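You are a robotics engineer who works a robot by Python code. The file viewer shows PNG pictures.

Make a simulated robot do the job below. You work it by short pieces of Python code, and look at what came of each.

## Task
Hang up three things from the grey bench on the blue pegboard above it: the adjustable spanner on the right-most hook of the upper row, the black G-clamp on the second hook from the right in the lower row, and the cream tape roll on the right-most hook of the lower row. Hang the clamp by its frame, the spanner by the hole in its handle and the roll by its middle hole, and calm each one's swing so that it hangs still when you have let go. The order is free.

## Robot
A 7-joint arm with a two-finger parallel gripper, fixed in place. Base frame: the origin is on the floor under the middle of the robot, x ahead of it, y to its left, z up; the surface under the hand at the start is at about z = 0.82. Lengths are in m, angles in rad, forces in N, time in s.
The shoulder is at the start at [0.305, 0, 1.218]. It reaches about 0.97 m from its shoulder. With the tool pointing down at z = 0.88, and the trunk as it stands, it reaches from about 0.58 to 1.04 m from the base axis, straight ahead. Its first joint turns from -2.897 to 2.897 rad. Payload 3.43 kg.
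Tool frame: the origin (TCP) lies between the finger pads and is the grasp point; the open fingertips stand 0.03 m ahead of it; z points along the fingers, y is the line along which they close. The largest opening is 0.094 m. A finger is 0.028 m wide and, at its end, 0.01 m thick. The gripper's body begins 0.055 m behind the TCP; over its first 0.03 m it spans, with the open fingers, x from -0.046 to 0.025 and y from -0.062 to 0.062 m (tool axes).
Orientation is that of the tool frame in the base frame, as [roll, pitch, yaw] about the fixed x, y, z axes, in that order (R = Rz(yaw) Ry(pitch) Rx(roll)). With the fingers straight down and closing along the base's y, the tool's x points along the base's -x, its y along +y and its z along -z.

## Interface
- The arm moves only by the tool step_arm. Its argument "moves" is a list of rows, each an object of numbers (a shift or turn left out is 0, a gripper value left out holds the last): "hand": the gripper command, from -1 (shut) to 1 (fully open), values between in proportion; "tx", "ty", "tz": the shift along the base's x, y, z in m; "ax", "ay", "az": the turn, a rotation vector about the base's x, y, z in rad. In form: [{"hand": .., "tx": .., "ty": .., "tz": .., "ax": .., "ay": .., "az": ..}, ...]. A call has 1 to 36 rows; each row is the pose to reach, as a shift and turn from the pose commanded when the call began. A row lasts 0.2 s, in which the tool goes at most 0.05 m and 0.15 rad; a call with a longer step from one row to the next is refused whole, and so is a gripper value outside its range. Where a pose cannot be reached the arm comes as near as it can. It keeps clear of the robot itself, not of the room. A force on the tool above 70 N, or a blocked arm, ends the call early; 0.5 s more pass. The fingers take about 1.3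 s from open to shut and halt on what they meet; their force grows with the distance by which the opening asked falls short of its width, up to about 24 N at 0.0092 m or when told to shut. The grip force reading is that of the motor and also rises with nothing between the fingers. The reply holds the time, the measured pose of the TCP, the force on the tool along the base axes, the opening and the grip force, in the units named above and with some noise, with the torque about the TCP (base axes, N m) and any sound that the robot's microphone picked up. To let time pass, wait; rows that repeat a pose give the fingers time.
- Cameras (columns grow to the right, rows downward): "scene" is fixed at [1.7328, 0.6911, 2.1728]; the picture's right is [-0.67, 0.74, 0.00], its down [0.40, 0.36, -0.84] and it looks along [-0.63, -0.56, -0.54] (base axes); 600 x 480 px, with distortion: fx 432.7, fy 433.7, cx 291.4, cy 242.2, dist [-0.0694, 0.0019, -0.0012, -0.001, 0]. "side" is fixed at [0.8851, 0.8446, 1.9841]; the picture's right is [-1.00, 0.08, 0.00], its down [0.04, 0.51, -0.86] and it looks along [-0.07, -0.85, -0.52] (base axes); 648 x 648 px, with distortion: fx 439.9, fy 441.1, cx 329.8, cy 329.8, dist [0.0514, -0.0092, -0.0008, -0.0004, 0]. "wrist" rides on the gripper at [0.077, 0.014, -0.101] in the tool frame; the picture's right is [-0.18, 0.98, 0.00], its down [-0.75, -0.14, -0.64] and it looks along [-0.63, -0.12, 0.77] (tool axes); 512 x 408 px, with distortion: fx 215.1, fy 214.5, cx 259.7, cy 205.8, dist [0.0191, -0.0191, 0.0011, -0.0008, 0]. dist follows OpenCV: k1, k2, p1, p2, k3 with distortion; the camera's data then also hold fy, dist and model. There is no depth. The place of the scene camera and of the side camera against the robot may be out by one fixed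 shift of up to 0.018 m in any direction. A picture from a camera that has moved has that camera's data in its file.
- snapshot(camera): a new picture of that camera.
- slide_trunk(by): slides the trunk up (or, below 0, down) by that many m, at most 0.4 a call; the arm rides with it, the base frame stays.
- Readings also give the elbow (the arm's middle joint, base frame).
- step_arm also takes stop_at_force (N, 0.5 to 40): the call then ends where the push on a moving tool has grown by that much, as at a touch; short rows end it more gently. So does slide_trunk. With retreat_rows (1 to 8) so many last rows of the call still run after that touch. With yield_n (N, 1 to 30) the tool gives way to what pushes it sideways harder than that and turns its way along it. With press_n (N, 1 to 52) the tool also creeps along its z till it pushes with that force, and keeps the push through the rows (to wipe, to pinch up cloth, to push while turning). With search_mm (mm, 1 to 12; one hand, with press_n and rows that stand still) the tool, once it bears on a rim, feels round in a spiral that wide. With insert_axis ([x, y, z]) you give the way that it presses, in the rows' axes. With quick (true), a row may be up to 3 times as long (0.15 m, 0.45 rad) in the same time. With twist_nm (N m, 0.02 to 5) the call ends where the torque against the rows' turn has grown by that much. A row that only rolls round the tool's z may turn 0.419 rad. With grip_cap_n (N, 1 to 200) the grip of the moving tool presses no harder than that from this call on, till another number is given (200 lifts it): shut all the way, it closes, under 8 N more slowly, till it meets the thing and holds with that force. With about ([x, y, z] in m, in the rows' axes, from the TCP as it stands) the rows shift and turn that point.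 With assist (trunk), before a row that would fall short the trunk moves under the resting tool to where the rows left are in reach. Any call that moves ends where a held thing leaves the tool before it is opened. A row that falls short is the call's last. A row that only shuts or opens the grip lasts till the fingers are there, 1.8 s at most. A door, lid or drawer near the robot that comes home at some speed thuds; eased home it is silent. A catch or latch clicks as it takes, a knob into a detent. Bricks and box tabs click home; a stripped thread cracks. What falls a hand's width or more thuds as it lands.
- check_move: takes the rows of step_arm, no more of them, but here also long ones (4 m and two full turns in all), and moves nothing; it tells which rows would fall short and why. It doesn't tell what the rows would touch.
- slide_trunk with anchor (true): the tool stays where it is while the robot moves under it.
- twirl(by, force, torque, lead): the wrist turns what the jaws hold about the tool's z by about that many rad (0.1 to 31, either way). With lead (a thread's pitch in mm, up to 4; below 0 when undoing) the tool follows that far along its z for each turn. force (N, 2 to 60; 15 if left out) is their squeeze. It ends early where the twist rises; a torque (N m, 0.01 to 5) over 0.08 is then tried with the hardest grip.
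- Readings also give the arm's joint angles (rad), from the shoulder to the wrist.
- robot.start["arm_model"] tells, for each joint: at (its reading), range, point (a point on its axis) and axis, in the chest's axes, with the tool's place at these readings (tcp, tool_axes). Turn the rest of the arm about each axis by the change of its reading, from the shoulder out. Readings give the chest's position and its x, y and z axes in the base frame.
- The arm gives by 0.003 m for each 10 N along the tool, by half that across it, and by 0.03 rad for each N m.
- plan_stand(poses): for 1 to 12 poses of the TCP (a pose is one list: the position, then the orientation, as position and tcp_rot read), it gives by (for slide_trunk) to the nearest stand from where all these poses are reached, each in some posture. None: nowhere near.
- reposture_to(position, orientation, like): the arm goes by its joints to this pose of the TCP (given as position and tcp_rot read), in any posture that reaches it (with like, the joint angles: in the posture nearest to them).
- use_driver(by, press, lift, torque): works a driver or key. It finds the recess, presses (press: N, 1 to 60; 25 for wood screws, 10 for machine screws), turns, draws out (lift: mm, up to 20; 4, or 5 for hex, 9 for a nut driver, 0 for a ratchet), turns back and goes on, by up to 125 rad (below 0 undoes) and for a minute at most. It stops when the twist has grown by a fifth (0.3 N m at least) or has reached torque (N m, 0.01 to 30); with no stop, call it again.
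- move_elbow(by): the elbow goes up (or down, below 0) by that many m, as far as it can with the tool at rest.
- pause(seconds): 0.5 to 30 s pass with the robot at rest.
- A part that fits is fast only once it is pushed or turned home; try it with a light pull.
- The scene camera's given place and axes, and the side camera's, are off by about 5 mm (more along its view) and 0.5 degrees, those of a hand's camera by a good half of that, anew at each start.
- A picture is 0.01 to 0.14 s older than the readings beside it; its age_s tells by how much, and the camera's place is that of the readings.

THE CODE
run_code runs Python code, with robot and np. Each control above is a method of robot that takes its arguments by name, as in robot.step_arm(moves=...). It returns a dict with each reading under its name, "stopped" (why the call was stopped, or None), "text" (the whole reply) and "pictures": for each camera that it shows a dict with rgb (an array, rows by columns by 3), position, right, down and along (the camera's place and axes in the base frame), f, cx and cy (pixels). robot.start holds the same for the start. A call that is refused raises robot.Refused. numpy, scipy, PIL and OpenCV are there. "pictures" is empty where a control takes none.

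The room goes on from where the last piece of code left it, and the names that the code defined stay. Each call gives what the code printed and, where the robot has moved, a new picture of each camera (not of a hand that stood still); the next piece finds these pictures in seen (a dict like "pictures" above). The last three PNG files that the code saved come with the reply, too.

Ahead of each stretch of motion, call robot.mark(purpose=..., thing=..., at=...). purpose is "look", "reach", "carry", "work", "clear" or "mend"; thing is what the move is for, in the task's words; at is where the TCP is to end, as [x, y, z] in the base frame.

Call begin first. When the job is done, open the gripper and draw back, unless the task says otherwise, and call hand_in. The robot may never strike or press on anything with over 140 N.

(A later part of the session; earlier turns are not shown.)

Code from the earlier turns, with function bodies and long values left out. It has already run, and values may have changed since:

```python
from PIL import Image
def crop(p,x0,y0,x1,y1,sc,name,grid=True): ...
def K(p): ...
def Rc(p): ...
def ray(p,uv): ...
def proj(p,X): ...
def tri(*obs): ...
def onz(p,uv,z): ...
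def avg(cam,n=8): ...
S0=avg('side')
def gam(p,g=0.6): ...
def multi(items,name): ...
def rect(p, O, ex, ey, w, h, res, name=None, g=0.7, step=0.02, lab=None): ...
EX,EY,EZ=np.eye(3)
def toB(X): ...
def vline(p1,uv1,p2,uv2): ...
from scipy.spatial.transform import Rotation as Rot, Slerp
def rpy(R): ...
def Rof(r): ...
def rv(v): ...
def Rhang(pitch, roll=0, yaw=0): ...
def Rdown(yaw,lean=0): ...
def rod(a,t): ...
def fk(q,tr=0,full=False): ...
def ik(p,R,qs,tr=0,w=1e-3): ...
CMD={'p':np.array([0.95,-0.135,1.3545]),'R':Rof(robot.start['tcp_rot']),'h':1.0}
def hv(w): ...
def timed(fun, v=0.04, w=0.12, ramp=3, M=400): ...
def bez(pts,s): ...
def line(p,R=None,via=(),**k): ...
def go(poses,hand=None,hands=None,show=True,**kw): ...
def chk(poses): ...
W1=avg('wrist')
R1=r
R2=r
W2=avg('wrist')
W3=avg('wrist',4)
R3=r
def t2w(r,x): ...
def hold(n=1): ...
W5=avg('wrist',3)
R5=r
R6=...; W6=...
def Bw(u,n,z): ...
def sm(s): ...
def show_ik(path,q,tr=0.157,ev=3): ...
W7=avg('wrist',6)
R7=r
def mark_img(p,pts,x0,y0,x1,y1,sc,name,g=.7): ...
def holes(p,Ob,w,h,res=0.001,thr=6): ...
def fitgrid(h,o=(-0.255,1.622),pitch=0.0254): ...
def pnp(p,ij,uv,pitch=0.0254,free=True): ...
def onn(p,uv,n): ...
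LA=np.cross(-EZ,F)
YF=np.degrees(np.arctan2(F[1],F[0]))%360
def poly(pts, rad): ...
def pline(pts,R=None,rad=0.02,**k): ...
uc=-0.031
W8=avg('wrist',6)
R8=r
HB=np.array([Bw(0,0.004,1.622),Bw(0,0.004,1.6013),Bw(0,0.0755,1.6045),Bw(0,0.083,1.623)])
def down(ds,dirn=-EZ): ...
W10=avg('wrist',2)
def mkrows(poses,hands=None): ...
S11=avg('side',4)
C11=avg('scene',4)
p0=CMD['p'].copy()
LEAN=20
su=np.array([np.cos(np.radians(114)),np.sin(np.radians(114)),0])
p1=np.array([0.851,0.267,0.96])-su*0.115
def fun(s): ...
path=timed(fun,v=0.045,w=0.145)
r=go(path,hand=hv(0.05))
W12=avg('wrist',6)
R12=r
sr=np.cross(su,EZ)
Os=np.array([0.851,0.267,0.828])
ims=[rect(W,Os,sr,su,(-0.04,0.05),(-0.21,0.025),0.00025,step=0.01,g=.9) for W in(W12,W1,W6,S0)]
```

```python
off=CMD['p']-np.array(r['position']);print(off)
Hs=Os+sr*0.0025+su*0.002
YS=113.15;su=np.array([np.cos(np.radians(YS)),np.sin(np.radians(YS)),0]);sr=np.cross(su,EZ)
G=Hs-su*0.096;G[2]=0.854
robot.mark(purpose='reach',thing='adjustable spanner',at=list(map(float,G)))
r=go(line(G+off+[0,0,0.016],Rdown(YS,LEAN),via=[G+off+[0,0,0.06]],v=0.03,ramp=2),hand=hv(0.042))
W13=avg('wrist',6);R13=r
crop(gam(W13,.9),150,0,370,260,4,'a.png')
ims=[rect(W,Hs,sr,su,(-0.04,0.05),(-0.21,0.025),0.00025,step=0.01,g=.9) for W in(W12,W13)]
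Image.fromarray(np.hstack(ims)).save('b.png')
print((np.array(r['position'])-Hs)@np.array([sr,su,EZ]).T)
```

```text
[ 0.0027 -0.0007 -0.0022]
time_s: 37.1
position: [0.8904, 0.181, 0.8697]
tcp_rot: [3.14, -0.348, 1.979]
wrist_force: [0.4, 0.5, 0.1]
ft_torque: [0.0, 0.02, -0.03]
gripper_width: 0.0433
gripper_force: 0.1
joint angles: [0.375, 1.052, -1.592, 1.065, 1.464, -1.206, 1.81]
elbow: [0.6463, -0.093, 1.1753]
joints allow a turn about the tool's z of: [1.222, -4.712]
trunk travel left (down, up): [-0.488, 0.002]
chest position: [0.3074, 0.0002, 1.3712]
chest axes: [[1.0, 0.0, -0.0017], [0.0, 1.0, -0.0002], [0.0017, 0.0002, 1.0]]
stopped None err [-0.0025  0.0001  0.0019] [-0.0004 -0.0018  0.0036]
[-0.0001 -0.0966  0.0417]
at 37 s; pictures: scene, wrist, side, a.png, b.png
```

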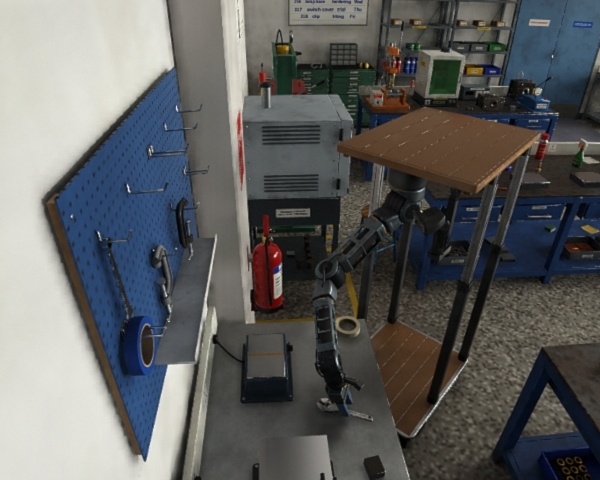

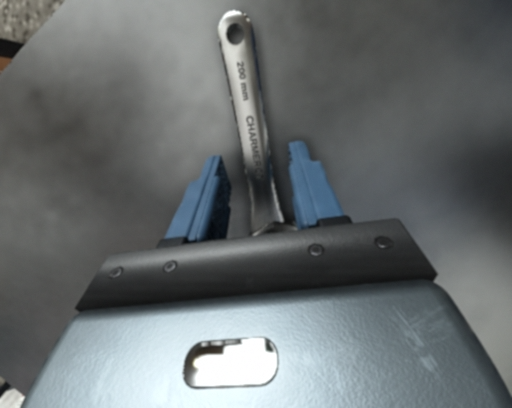

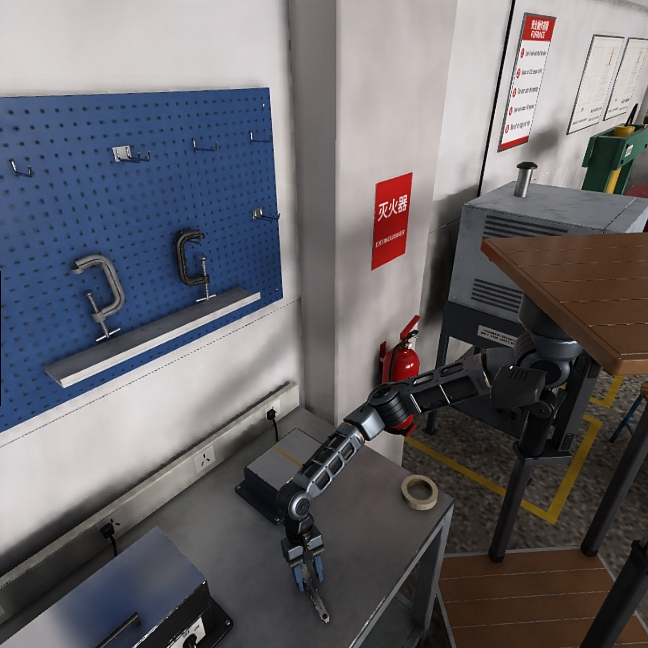

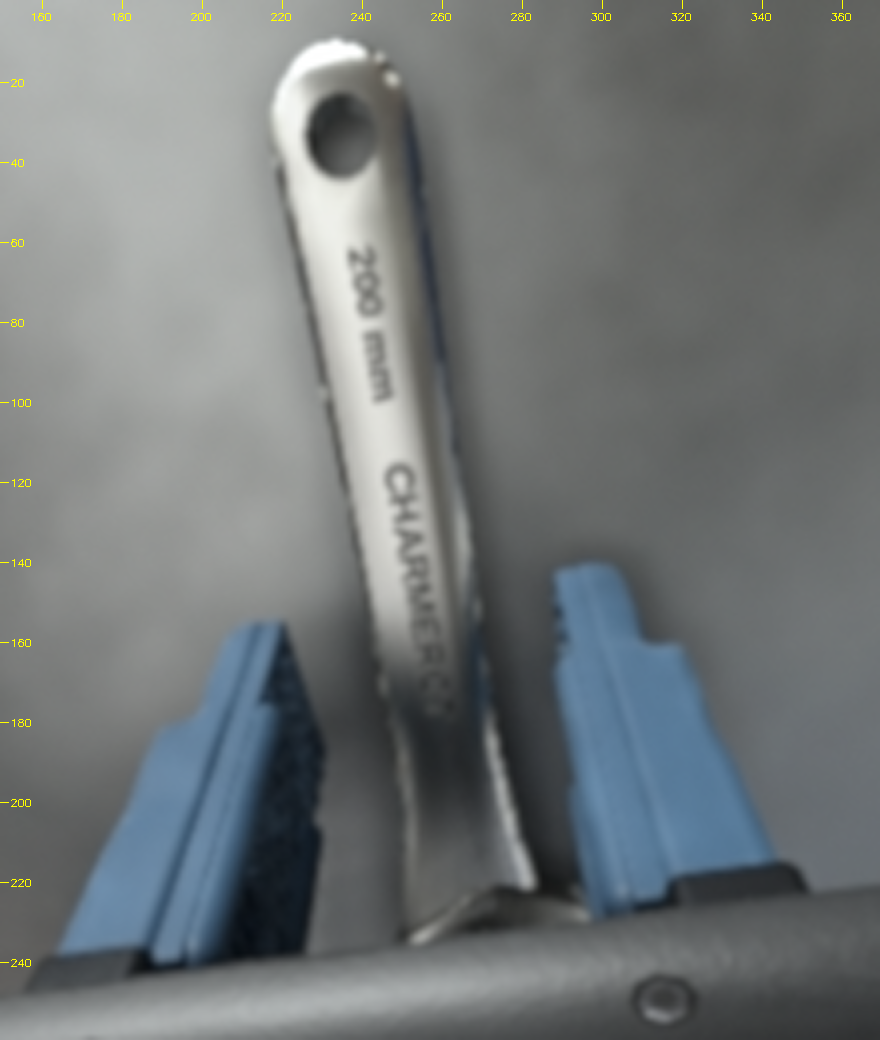

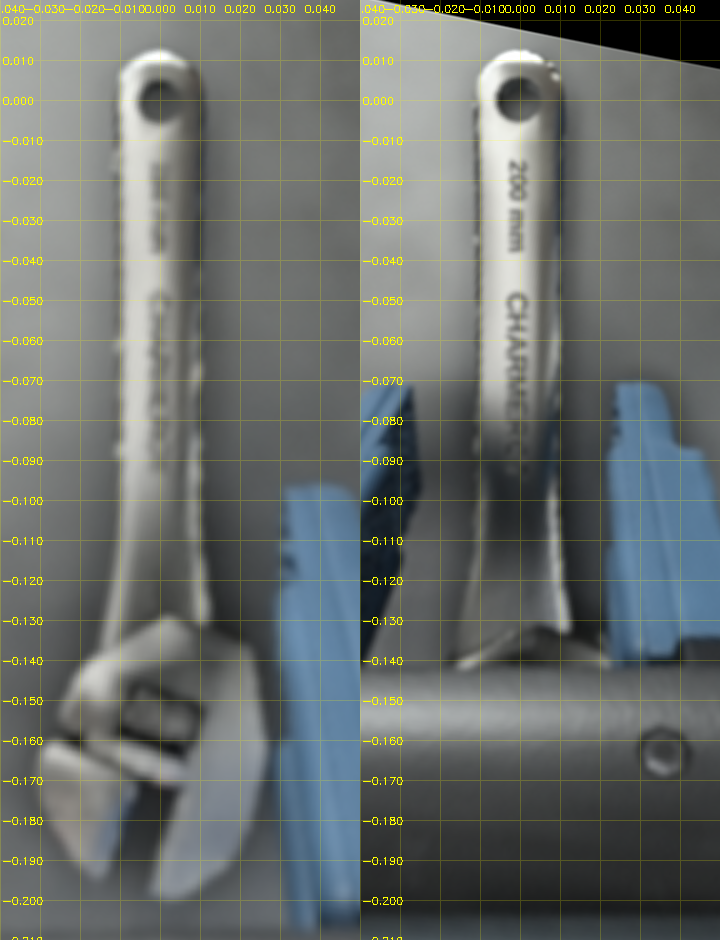

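```python
def go2(poses,**kw):
    # like go, but after a force stop the commanded pose is put on the path
    p_before=CMD['p'].copy();R_before=CMD['R'].copy()
    r=go(poses,**kw)
    if r['stopped']:
        allp=[(p_before,R_before)]+list(poses);tgt=np.array(r['position'])+off;Rm=Rof(r['tcp_rot']);best=None
        for (a,Ra),(b,Rb) in zip(allp[:-1],allp[1:]):
            w=Rot.from_matrix(Rb@Ra.T).as_rotvec()
            for t in np.linspace(0,1,11):
                p=a+(b-a)*t;R=rv(w*t)@Ra;e=np.linalg.norm(p-tgt)+0.05*Rot.from_matrix(R@Rm.T).magnitude()
                if best is None or e<best[0]:best=(e,p,R)
        CMD['p'],CMD['R']=best[1],best[2]
    return r
r=go2(down([0.004,0.004,0.003,0.002]+[0.001]*7),stop_at_force=3)
W14=avg('wrist',4);R14=r
crop(gam(W14,.9),150,0,370,260,3,'a.png')
print((np.array(r['position'])-Hs)@np.array([sr,su,EZ]).T)
```

```text
time_s: 39.4
position: [0.8911, 0.1816, 0.8534]
tcp_rot: [-3.14, -0.35, 1.977]
wrist_force: [0.4, 0.6, -0.2]
ft_torque: [0.0, -0.01, 0.01]
gripper_width: 0.041
gripper_force: 0.0
joint angles: [0.354, 1.031, -1.583, 1.014, 1.463, -1.194, 1.778]
elbow: [0.6406, -0.0834, 1.1647]
joints allow a turn about the tool's z of: [1.222, -4.712]
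trunk travel left (down, up): [-0.487, 0.003]
chest position: [0.3074, 0.0002, 1.3711]
chest axes: [[1.0, 0.0, -0.0017], [0.0, 1.0, -0.0002], [0.0017, 0.0002, 1.0]]
stopped in row 9: the force on the tool changed by as much as was asked; the commanded pose now lies on the row's line, as far along as the tool got
stopped stopped in row 9: the force on the tool changed by as much as was asked; the commanded pose now lies on the row's line, as far along as the tool got err [-0.0018  0.0007  0.0056] [0.0003 0.0017 0.0027]
[ 0.0008 -0.0963  0.0254]
at 39 s; pictures: scene, wrist, side, a.png
```

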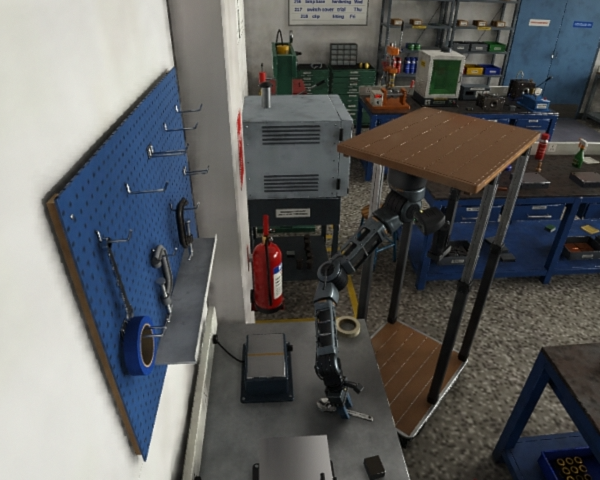

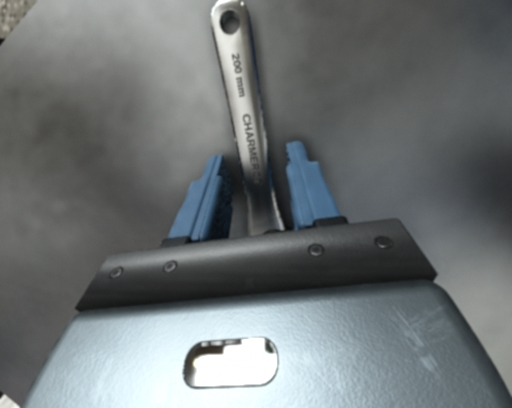

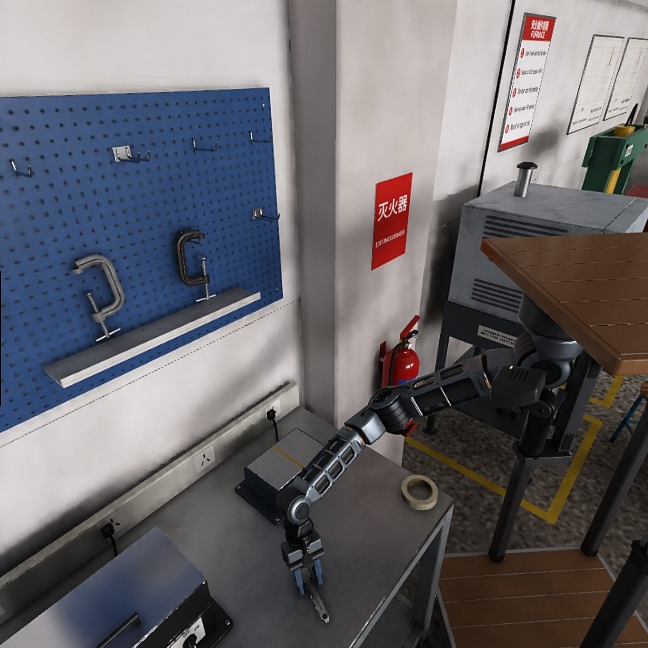

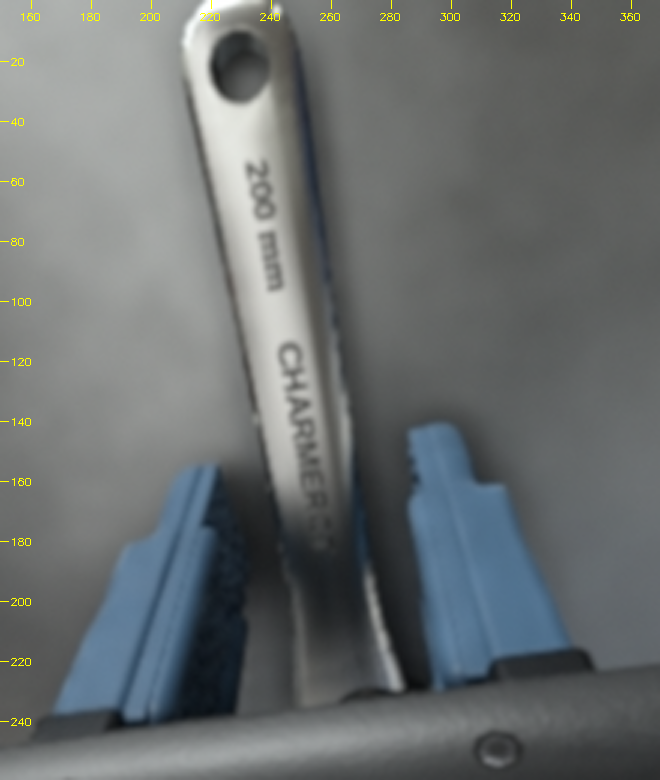

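```python
r=go(hold(1),hands=[-1])
W15=avg('wrist',4);R15=r
if 0.012<r['gripper_width']<0.026:
    robot.mark(purpose='carry',thing='adjustable spanner',at=list(map(float,Bw(0.254,0.047,1.706))))
    r=go(line(CMD['p']+[0,0,0.07],v=0.025,ramp=3))
    W16=avg('wrist',4);R16=r
    multi([(gam(W15,.9),180,0,320,250,4),(gam(W16,.9),180,0,320,250,4)],'a.png')
```

```text
time_s: 39.9
position: [0.8912, 0.1811, 0.8535]
tcp_rot: [-3.14, -0.35, 1.975]
wrist_force: [-0.2, -0.3, -0.3]
mean force: [-0.14, 0.16, 0.23]
ft_torque: [0.05, 0.02, -0.04]
gripper_width: 0.0209
gripper_force: 24.2
joint angles: [0.354, 1.031, -1.583, 1.014, 1.463, -1.196, 1.778]
elbow: [0.6406, -0.0834, 1.1647]
joints allow a turn about the tool's z of: [1.222, -4.712]
trunk travel left (down, up): [-0.487, 0.003]
chest position: [0.3074, 0.0002, 1.3712]
chest axes: [[1.0, 0.0, -0.0017], [0.0, 1.0, -0.0002], [0.0017, 0.0002, 1.0]]
stopped None err [-0.0017  0.0002  0.0023] [0.0003 0.0017 0.0007]
time_s: 41.5
position: [0.8904, 0.1813, 0.9222]
tcp_rot: [-3.14, -0.35, 1.977]
wrist_force: [-0.7, 0.6, -2.7]
ft_torque: [0.02, 0.0, 0.0]
gripper_width: 0.0208
gripper_force: 23.7
joint angles: [0.422, 1.11, -1.571, 1.192, 1.475, -1.281, 1.895]
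elbow: [0.6496, -0.1101, 1.1929]
joints allow a turn about the tool's z of: [1.047, -4.887]
trunk travel left (down, up): [-0.487, 0.003]
chest position: [0.3074, -0.0008, 1.3697]
chest axes: [[1.0, 0.0, -0.0018], [0.0, 1.0, -0.0002], [0.0018, 0.0002, 1.0]]
stopped None err [-0.0025  0.0004  0.001 ] [0.0003 0.0017 0.0027]
at 42 s; pictures: scene, wrist, side, a.png
```

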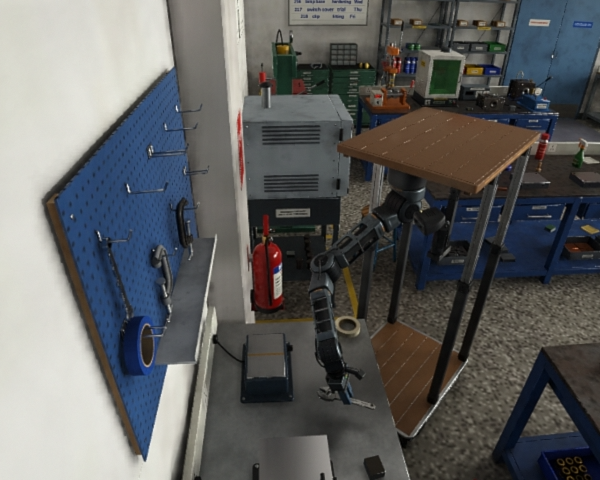

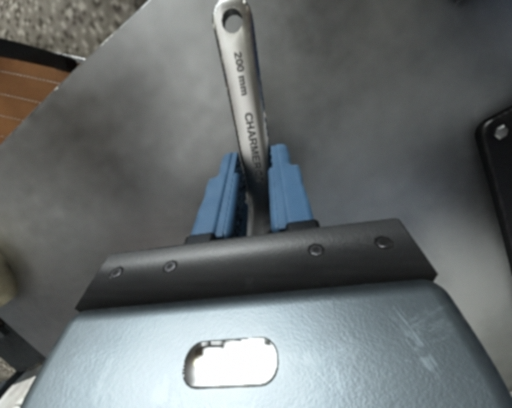

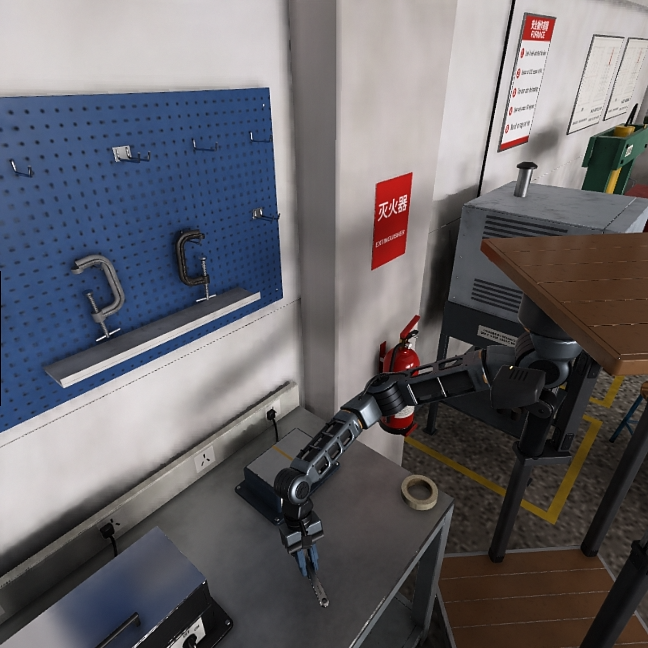

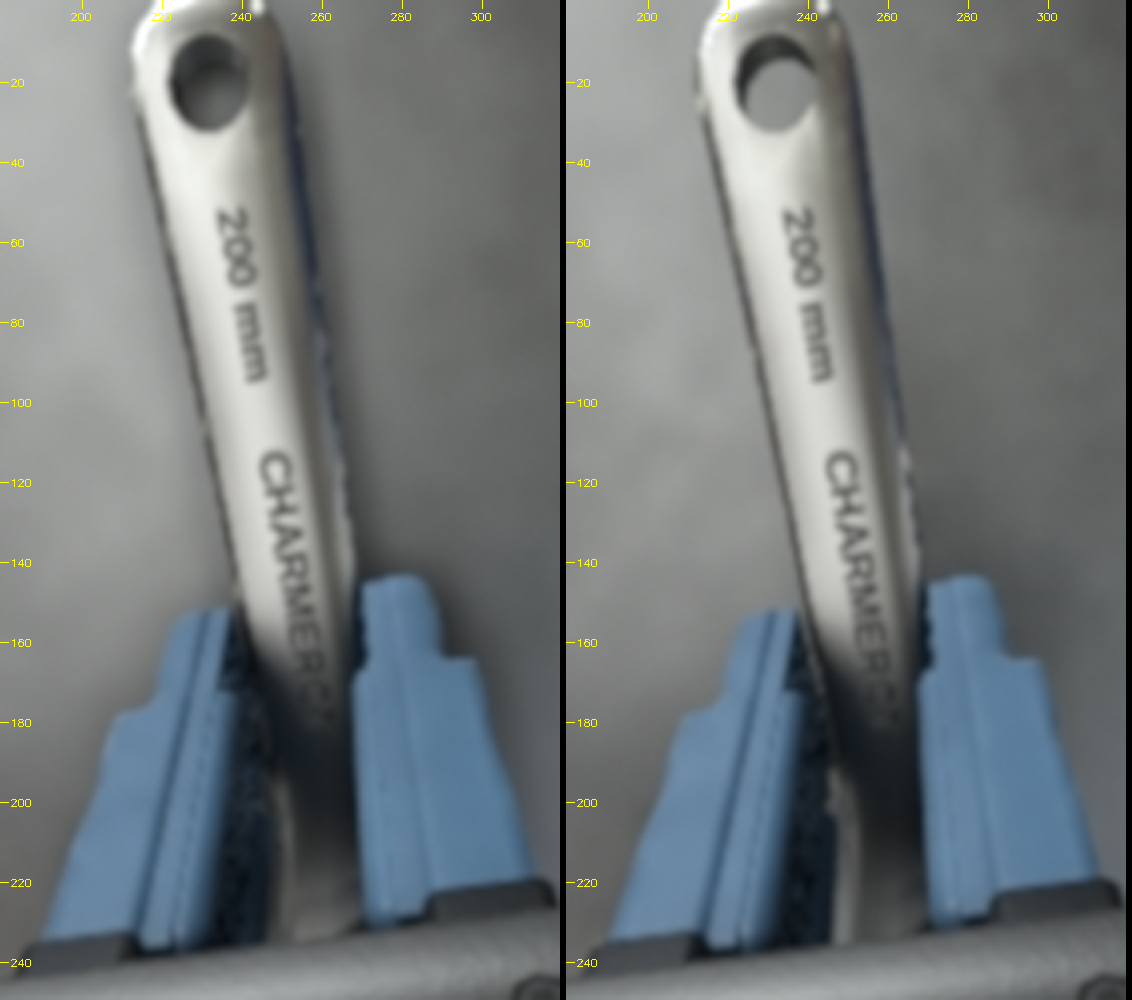

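```python
def camtool(W,r):
    Rm=Rof(r['tcp_rot']);return Rm.T@(W['position']-np.array(r['position'])),Rc(W)@Rm
cts=[camtool(W,r_) for W,r_ in[(W1,R1),(W2,R2),(W3,R3),(W5,R5),(W6,R6),(W7,R7),(W8,R8),(W12,R12),(W13,R13),(W14,R14),(W15,R15),(W16,R16)]]
print(np.array([c[0] for c in cts]).std(0))
ct=np.mean([c[0] for c in cts],0);u_,_,vt=np.linalg.svd(np.mean([c[1] for c in cts],0));cR=u_@vt;print(ct)
def intool(W):
    q=dict(W);q['position']=ct;q['right'],q['down'],q['along']=cR;return q
def toolpose(W):
    R=Rc(W).T@cR;return W['position']-R@ct,R
ims=[rect(W,Hs,sr,su,(-0.014,0.014),(-0.04,0.014),0.00008,step=0.005,g=.9) for W in(W12,W13,W14,W15)]
Image.fromarray(np.hstack(ims)).save('a.png')
pt,Rt=toolpose(W15);hf=Rt.T@(onz(W15,(231.6,20.3),0.828)-pt);sn=Rt.T@(-EZ);print(hf,sn)
hm=hf+sn*0.0033
uA=0.254;HA=np.array([Bw(uA,0.004,1.8252),Bw(uA,0.004,1.8045),Bw(uA,0.072,1.8077),Bw(uA,0.0795,1.8255)])
p0=CMD['p'].copy();R1_=Rhang(28);p1=HA[3]-R1_@(hm+[-0.004,0.021,0.04])+off
def fun(s): return bez([p0,p0+[0,-0.06,0.2],Bw(0.21,0.30,1.58),p1],s), rv(LA*np.radians(62)*(1-(1-s)**1.6))@Rdown(YS+(YF-YS)*s,LEAN*(1-s))
path=timed(fun,v=0.042,w=0.14)
chk(path);show_ik(path,np.array(r['joint angles']))
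for p,R in path[::3]: print(toB(p+R@hm),toB(p+R@(hm-0.197*np.array([0.94,0,0.342]))))
```

```text
[0.0007 0.0009 0.0007]
[ 0.077   0.0152 -0.1016]
[0.0824 0.0004 0.0564] [-0.3429  0.0031  0.9394]
31 would fall short: row 29 (row 29: the arm would meet the robot's body; short by 0.02 m and 0.087 rad; another posture of the arm reaches the last pose; with assist the robot looks for a place from which the rows are in reach)
0 [-0.1203  0.5233  0.9263] [ 0.41  1.12 -1.57  1.17  1.47 -1.28  1.86] 0.0 [0.253  0.4892 1.1979]
3 [-0.1059  0.5109  0.9766] [ 0.43  1.23 -1.62  1.3   1.43 -1.39  1.74] 0.0 [0.2535 0.4694 1.2393]
6 [-0.0757  0.4877  1.056 ] [ 0.47  1.41 -1.67  1.48  1.41 -1.54  1.55] 0.0 [0.2619 0.4461 1.3062]
9 [-0.0354  0.458   1.1474] [ 0.53  1.6  -1.68  1.64  1.4  -1.68  1.3 ] 0.0 [0.283  0.4312 1.3838]
12 [0.0123 0.4226 1.2483] [ 0.63  1.81 -1.66  1.79  1.4  -1.78  0.95] 0.0 [0.3222 0.4298 1.4671]
15 [0.0627 0.384  1.353 ] [ 0.77  2.01 -1.59  1.88  1.38 -1.8   0.52] 0.0 [0.3788 0.4463 1.5455]
18 [0.112  0.3438 1.4577] [ 0.96  2.16 -1.47  1.89  1.34 -1.75 -0.01] 0.0 [0.4427 0.4772 1.6036]
21 [0.1585 0.3019 1.5631] [ 1.12  2.16 -1.26  1.81  1.22 -1.75 -0.64] 0.0 [0.4941 0.489  1.6102]
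24 [0.1986 0.2591 1.6673] [ 1.17  2.16 -1.1   1.59  1.14 -1.71 -1.33] 0.0 [0.5121 0.497  1.615 ]
27 [0.2249 0.2192 1.761 ] [ 1.06  2.16 -0.97  1.25  1.02 -1.71 -2.06] 0.0 [0.4783 0.492  1.6184]
30 [0.2312 0.2012 1.8018] [ 0.91  2.16 -0.86  1.01  0.85 -1.74 -2.46] 0.0 [0.4339 0.4897 1.6214]
[-0.1537  0.6135  0.8966] [-0.0864  0.4283  0.8998]
[-0.1143  0.601   0.9326] [-0.0979  0.4075  0.9659]
[-0.0504  0.5646  0.9961] [-0.1037  0.3877  1.0647]
[0.02   0.509  1.0805] [-0.0969  0.3763  1.1675]
[0.0899 0.4402 1.1866] [-0.0754  0.3696  1.2673]
[0.1513 0.3676 1.3082] [-0.0393  0.3628  1.3581]
[0.1993 0.2981 1.4371] [0.0096 0.3515 1.4395]
[0.2324 0.2338 1.5694] [0.0703 0.3328 1.5169]
[0.2475 0.1764 1.6974] [0.1391 0.3055 1.5954]
[0.242  0.1298 1.804 ] [0.2042 0.2732 1.6742]
[0.2316 0.1106 1.8456] [0.2316 0.257  1.7137]
at 42 s; pictures: scene, wrist, side, a.png
```

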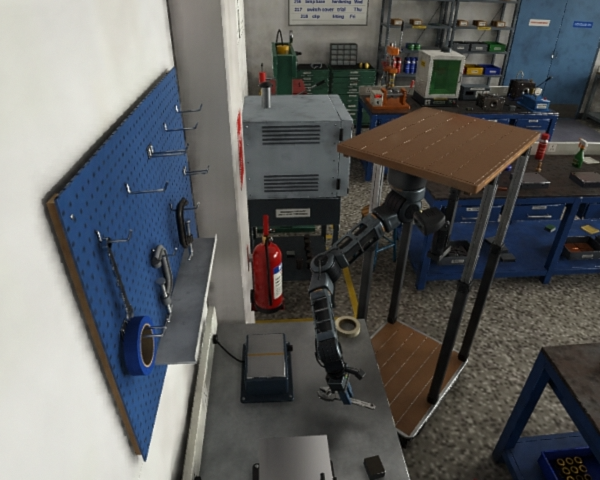

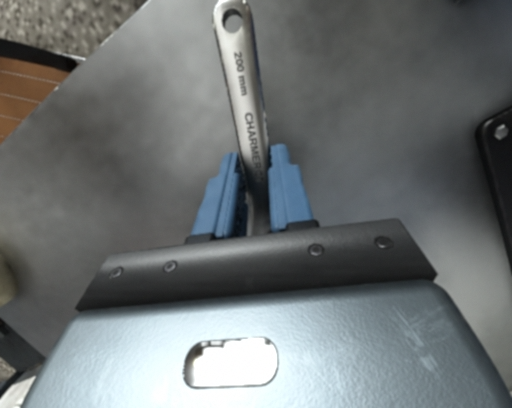

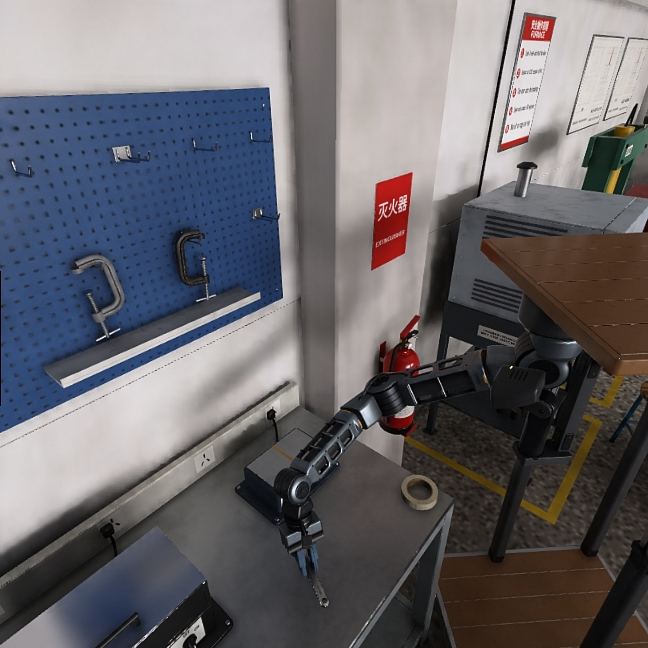

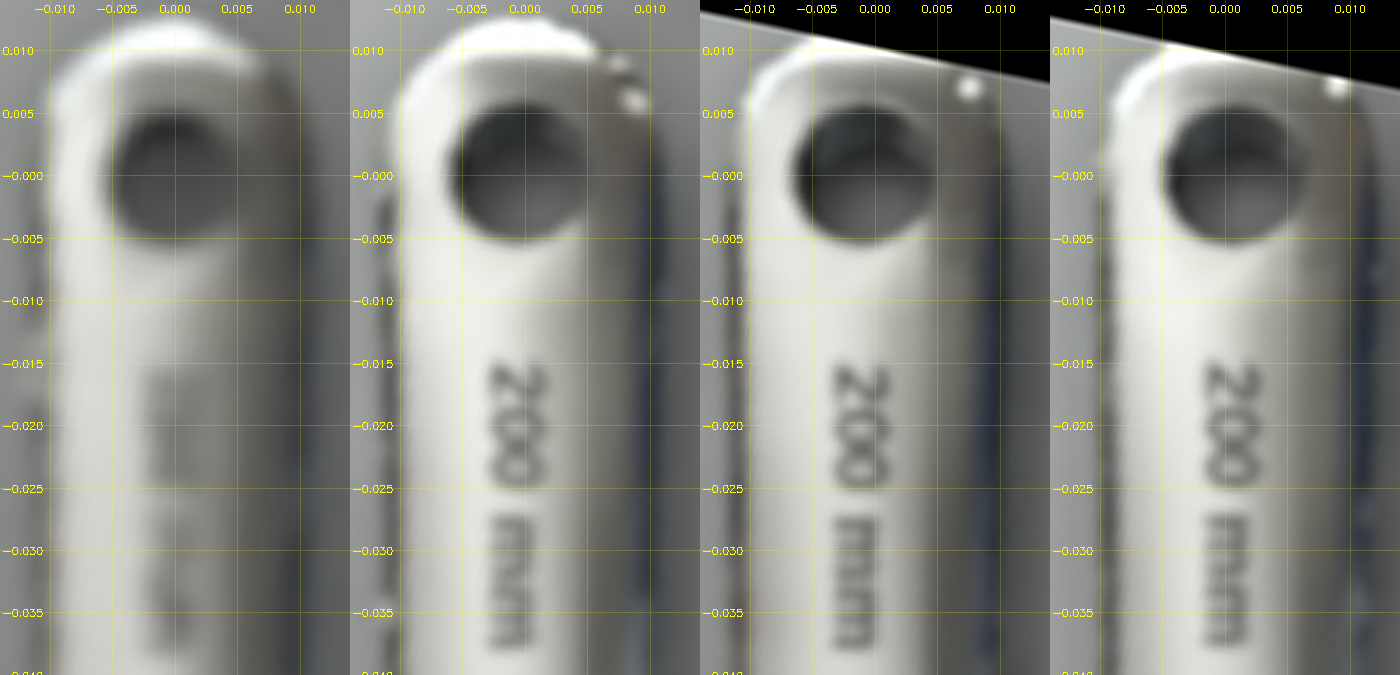

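```python
hm=hf+sn*0.0037
def mk(pitch,so,ctrl,ex):
    R1_=Rhang(pitch);p1=HA[3]-R1_@(hm+[-0.002,0.021,so])+off
    def fun(s): return bez([p0,p0+[0,-0.06,0.2],ctrl,p1],s), rv(LA*np.radians(90-pitch)*(1-(1-s)**ex))@Rdown(YS+(YF-YS)*s,LEAN*(1-s))
    return timed(fun,v=0.042,w=0.14)
for args in[(28,0.03,Bw(0.21,0.30,1.58),1.6),(28,0.03,Bw(0.21,0.24,1.66),1.6),(26,0.03,Bw(0.21,0.24,1.66),1.6),(24,0.03,Bw(0.21,0.26,1.62),1.6),(30,0.03,Bw(0.21,0.24,1.70),1.6)]:
    path=mk(*args);R1_=path[-1][1]
    print(args[0],end=' ');chk(path+[(HA[3]-R1_@(hm+[0,0,0.012])+off,R1_),(HA[2]-R1_@hm+off,R1_)])
```

```text
28 33 would fall short: row 29 (row 29: the arm would meet the robot's body; short by 0.02 m and 0.087 rad; another posture of the arm reaches the last pose; with assist the robot looks for a place from which the rows are in reach)
28 33 would fall short: row 29 (row 29: the arm would meet the robot's body; short by 0.008 m and 0.052 rad; another posture of the arm reaches the last pose; with assist the robot looks for a place from which the rows are in reach)
26 33 would fall short: row 29 (row 29: the arm would meet the robot's body; short by 0.008 m and 0.052 rad; another posture of the arm reaches the last pose; with assist the robot looks for a place from which the rows are in reach)
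24 33 would fall short: row 29 (row 29: the arm would meet the robot's body; short by 0.008 m and 0.052 rad; another posture of the arm reaches the last pose; with assist the robot looks for a place from which the rows are in reach)
30 33 would fall short: row 28 (row 28: the arm would meet the robot's body; short by 0.02 m and 0.14 rad; another posture of the arm reaches the last pose; with assist the robot looks for a place from which the rows are in reach)
at 42 s; pictures: scene, wrist, side
```

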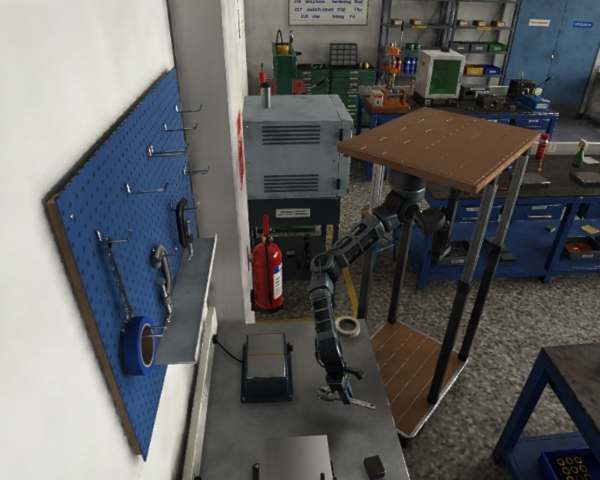

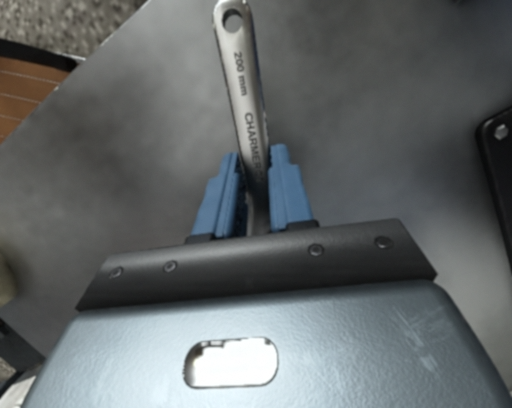

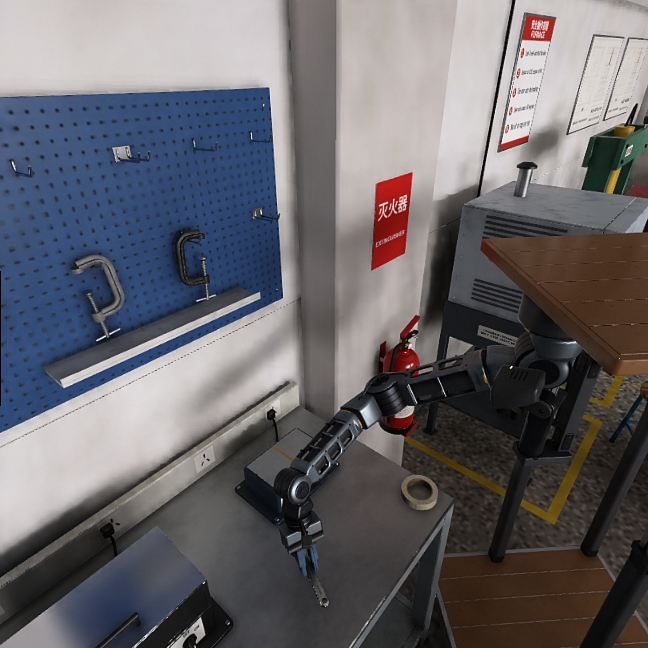

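```python
def mk(pitch,so,ctrl,ex,ey=1):
    R1_=Rhang(pitch);p1=HA[3]-R1_@(hm+[-0.002,0.021,so])+off
    def fun(s): return bez([p0,p0+[0.02,-0.06,0.2],ctrl,p1],s), rv(LA*np.radians(90-pitch)*(1-(1-s)**ex))@Rdown(YS+(YF-YS)*(1-(1-s)**ey),LEAN*(1-s))
    return timed(fun,v=0.042,w=0.14)
for args in[(28,0.03,Bw(0.08,0.25,1.66),1.6),(28,0.03,Bw(0.05,0.25,1.72),1.6),(28,0.03,Bw(0.1,0.25,1.6),1.2),(28,0.03,Bw(0.15,0.25,1.6),1.6,1.5),(28,0.03,Bw(0.15,0.25,1.6),2.5,1.2),(20,0.03,Bw(0.15,0.25,1.6),1.6,1),(12,0.03,Bw(0.15,0.25,1.6),1.6,1)]:
    path=mk(*args);R1_=Rhang(28)
    print(args[0],end=' ');chk(path+[(HA[3]-R1_@(hm+[0,0,0.012])+off,R1_),(HA[2]-R1_@hm+off,R1_)])
```

```text
28 33 would fall short: row 29 (row 29: the arm would meet the robot's body; short by 0.021 m and 0.105 rad; another posture of the arm reaches the last pose; with assist the robot looks for a place from which the rows are in reach)
28 33 would fall short: row 30 (row 30: the arm would meet the robot's body; short by 0.009 m and 0.052 rad; another posture of the arm reaches the last pose; with assist the robot looks for a place from which the rows are in reach)
28 32 would fall short: row 28 (row 28: the arm would meet the robot's body; short by 0.012 m and 0.052 rad; another posture of the arm reaches the last pose; with assist the robot looks for a place from which the rows are in reach)
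28 35 would fall short: row 31 (row 31: the arm would meet the robot's body; short by 0.02 m and 0.035 rad; another posture of the arm reaches the last pose; with assist the robot looks for a place from which the rows are in reach)
28 34 would fall short: row 30 (row 30: the arm would meet the robot's body; short by 0.02 m and 0.07 rad; another posture of the arm reaches the last pose; with assist the robot looks for a place from which the rows are in reach)
20 33 would fall short: row 32 (row 32: the arm would meet the robot's body; short by 0.02 m and 0.157 rad; another posture of the arm reaches the last pose; with assist the robot looks for a place from which the rows are in reach)
12 33 would fall short: row 32 (row 32: the arm would meet the robot's body; short by 0.007 m and 0.07 rad; another posture of the arm reaches the last pose; with assist the robot looks for a place from which the rows are in reach)
at 42 s; pictures: scene, wrist, side
```

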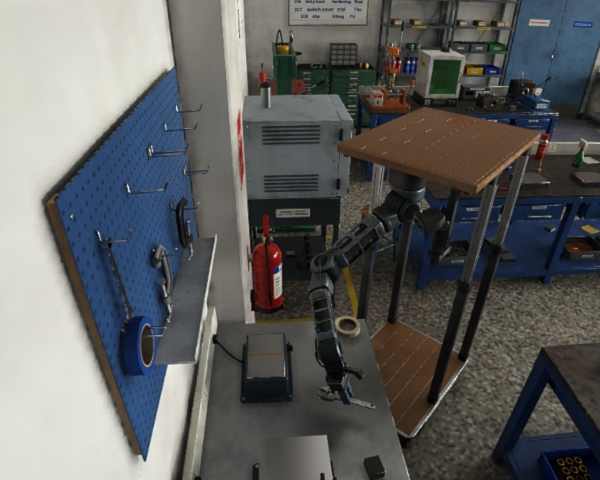

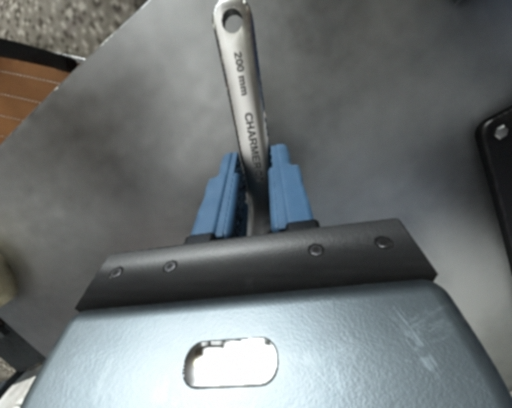

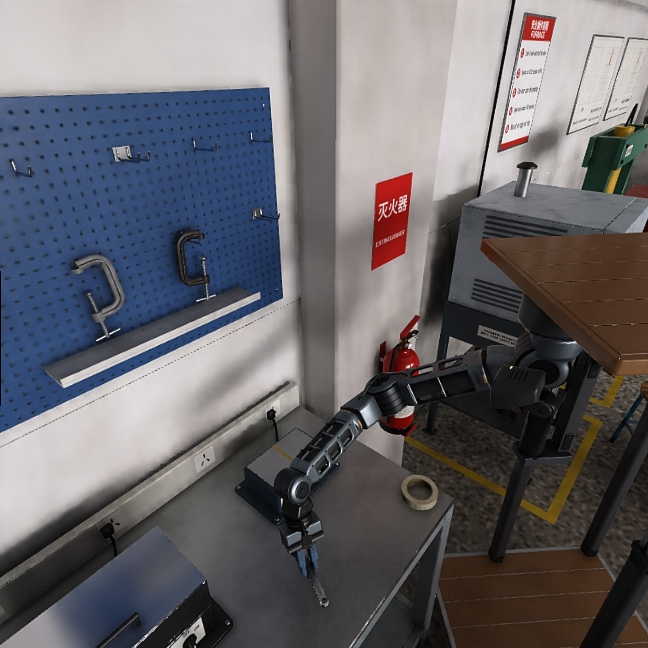

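```python
base=mk(16,0.035,Bw(0.18,0.27,1.6),1.6,1)
def seg(a,b,n):
    w=Rot.from_matrix(b[1]@a[1].T).as_rotvec();return[(a[0]+(b[0]-a[0])*t,rv(w*t)@a[1]) for t in np.linspace(0,1,n+1)[1:]]
for pitch,yaw in[(28,0),(28,8),(28,-8),(33,0)]:
    R1_=Rhang(pitch,0,yaw);tg=(HA[3]-R1_@(hm+[0,0,0.012])+off,R1_)
    pp=base[2:-1:2]+[base[-1]]+seg(base[-1],tg,16)
    print(pitch,yaw,end=' ');chk(pp)
    q=np.array([1.2,2.0,-1.1,1.4,0.8,-1.4,-2.2])
    print([ (i+1,round((p-0.205*R[:,2])[2],3)) for i,(p,R) in enumerate(pp)][14::3])
```

```text
28 0 31 every row is in reach
[(15, np.float64(1.83)), (18, np.float64(1.84)), (21, np.float64(1.85)), (24, np.float64(1.859)), (27, np.float64(1.869)), (30, np.float64(1.879))]
28 8 31 every row is in reach
[(15, np.float64(1.83)), (18, np.float64(1.84)), (21, np.float64(1.85)), (24, np.float64(1.859)), (27, np.float64(1.869)), (30, np.float64(1.879))]
28 -8 31 every row is in reach
[(15, np.float64(1.83)), (18, np.float64(1.84)), (21, np.float64(1.85)), (24, np.float64(1.859)), (27, np.float64(1.869)), (30, np.float64(1.879))]
33 0 31 every row is in reach
[(15, np.float64(1.83)), (18, np.float64(1.845)), (21, np.float64(1.859)), (24, np.float64(1.874)), (27, np.float64(1.888)), (30, np.float64(1.902))]
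at 42 s; pictures: scene, wrist, side
```

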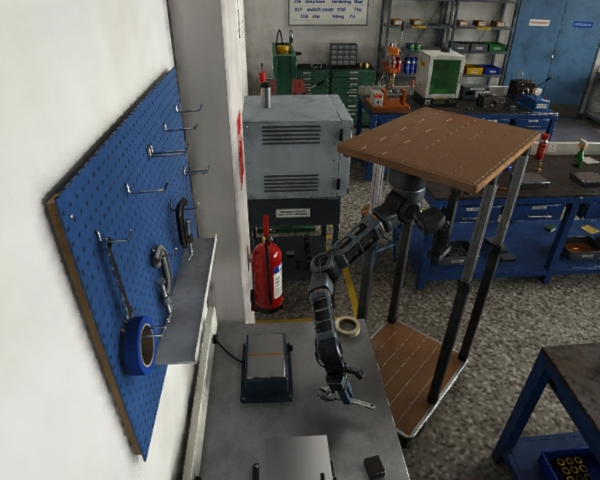

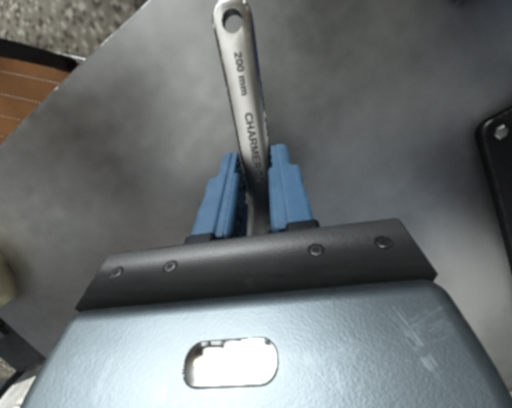

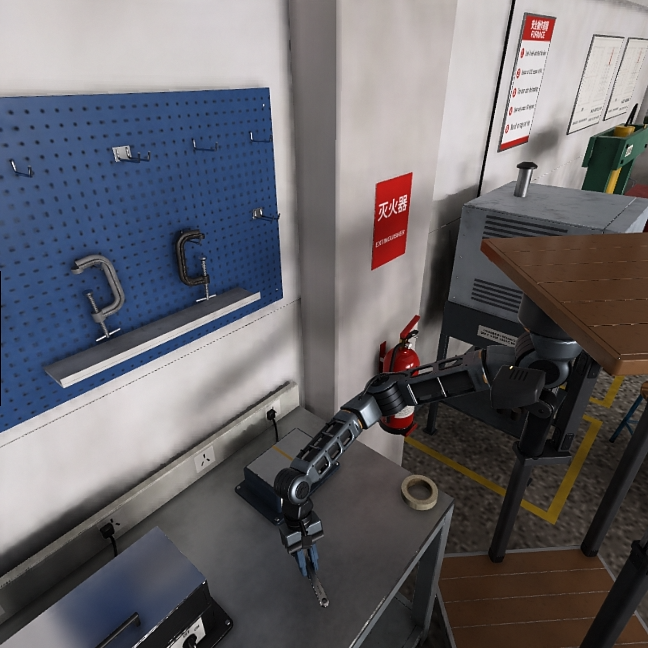

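```python
path=base
c=robot.check_move(moves=mkrows(path))['text'];print(c, min(toB(p+R@hm)[1] for p,R in path))
if 'every row' in c:
    r=go2(path)
    W17=avg('wrist',8);S17=avg('side',4);C17=avg('scene',4);R17=r
    mark_img(W17,HA,190,0,330,110,7,'a.png',g=.8)
    multi([(gam(S17,.7),225,100,345,200,5),(gam(C17,.7),160,75,280,175,5)],'b.png')
```

```text
every row is in reach 0.11024106764821709
time_s: 48.6
position: [0.8783, -0.3039, 1.7736]
tcp_rot: [-3.14, -1.289, -0.788]
wrist_force: [-0.3, 0.3, -3.0]
ft_torque: [0.0, 0.07, 0.0]
gripper_width: 0.0208
gripper_force: 24.6
joint angles: [1.011, 2.033, -0.843, 1.306, 0.695, -1.66, -2.34]
elbow: [0.5152, -0.281, 1.575]
joints allow a turn about the tool's z of: [6.283, -0.175]
trunk travel left (down, up): [-0.487, 0.003]
chest position: [0.3072, 0.0006, 1.3716]
chest axes: [[1.0, 0.0, -0.0016], [0.0, 1.0, 0.0005], [0.0016, -0.0005, 1.0]]
stopped None err [-0.0001  0.0008  0.0002] [0.0021 0.0015 0.0021]
at 49 s; pictures: scene, wrist, side, a.png, b.png
```

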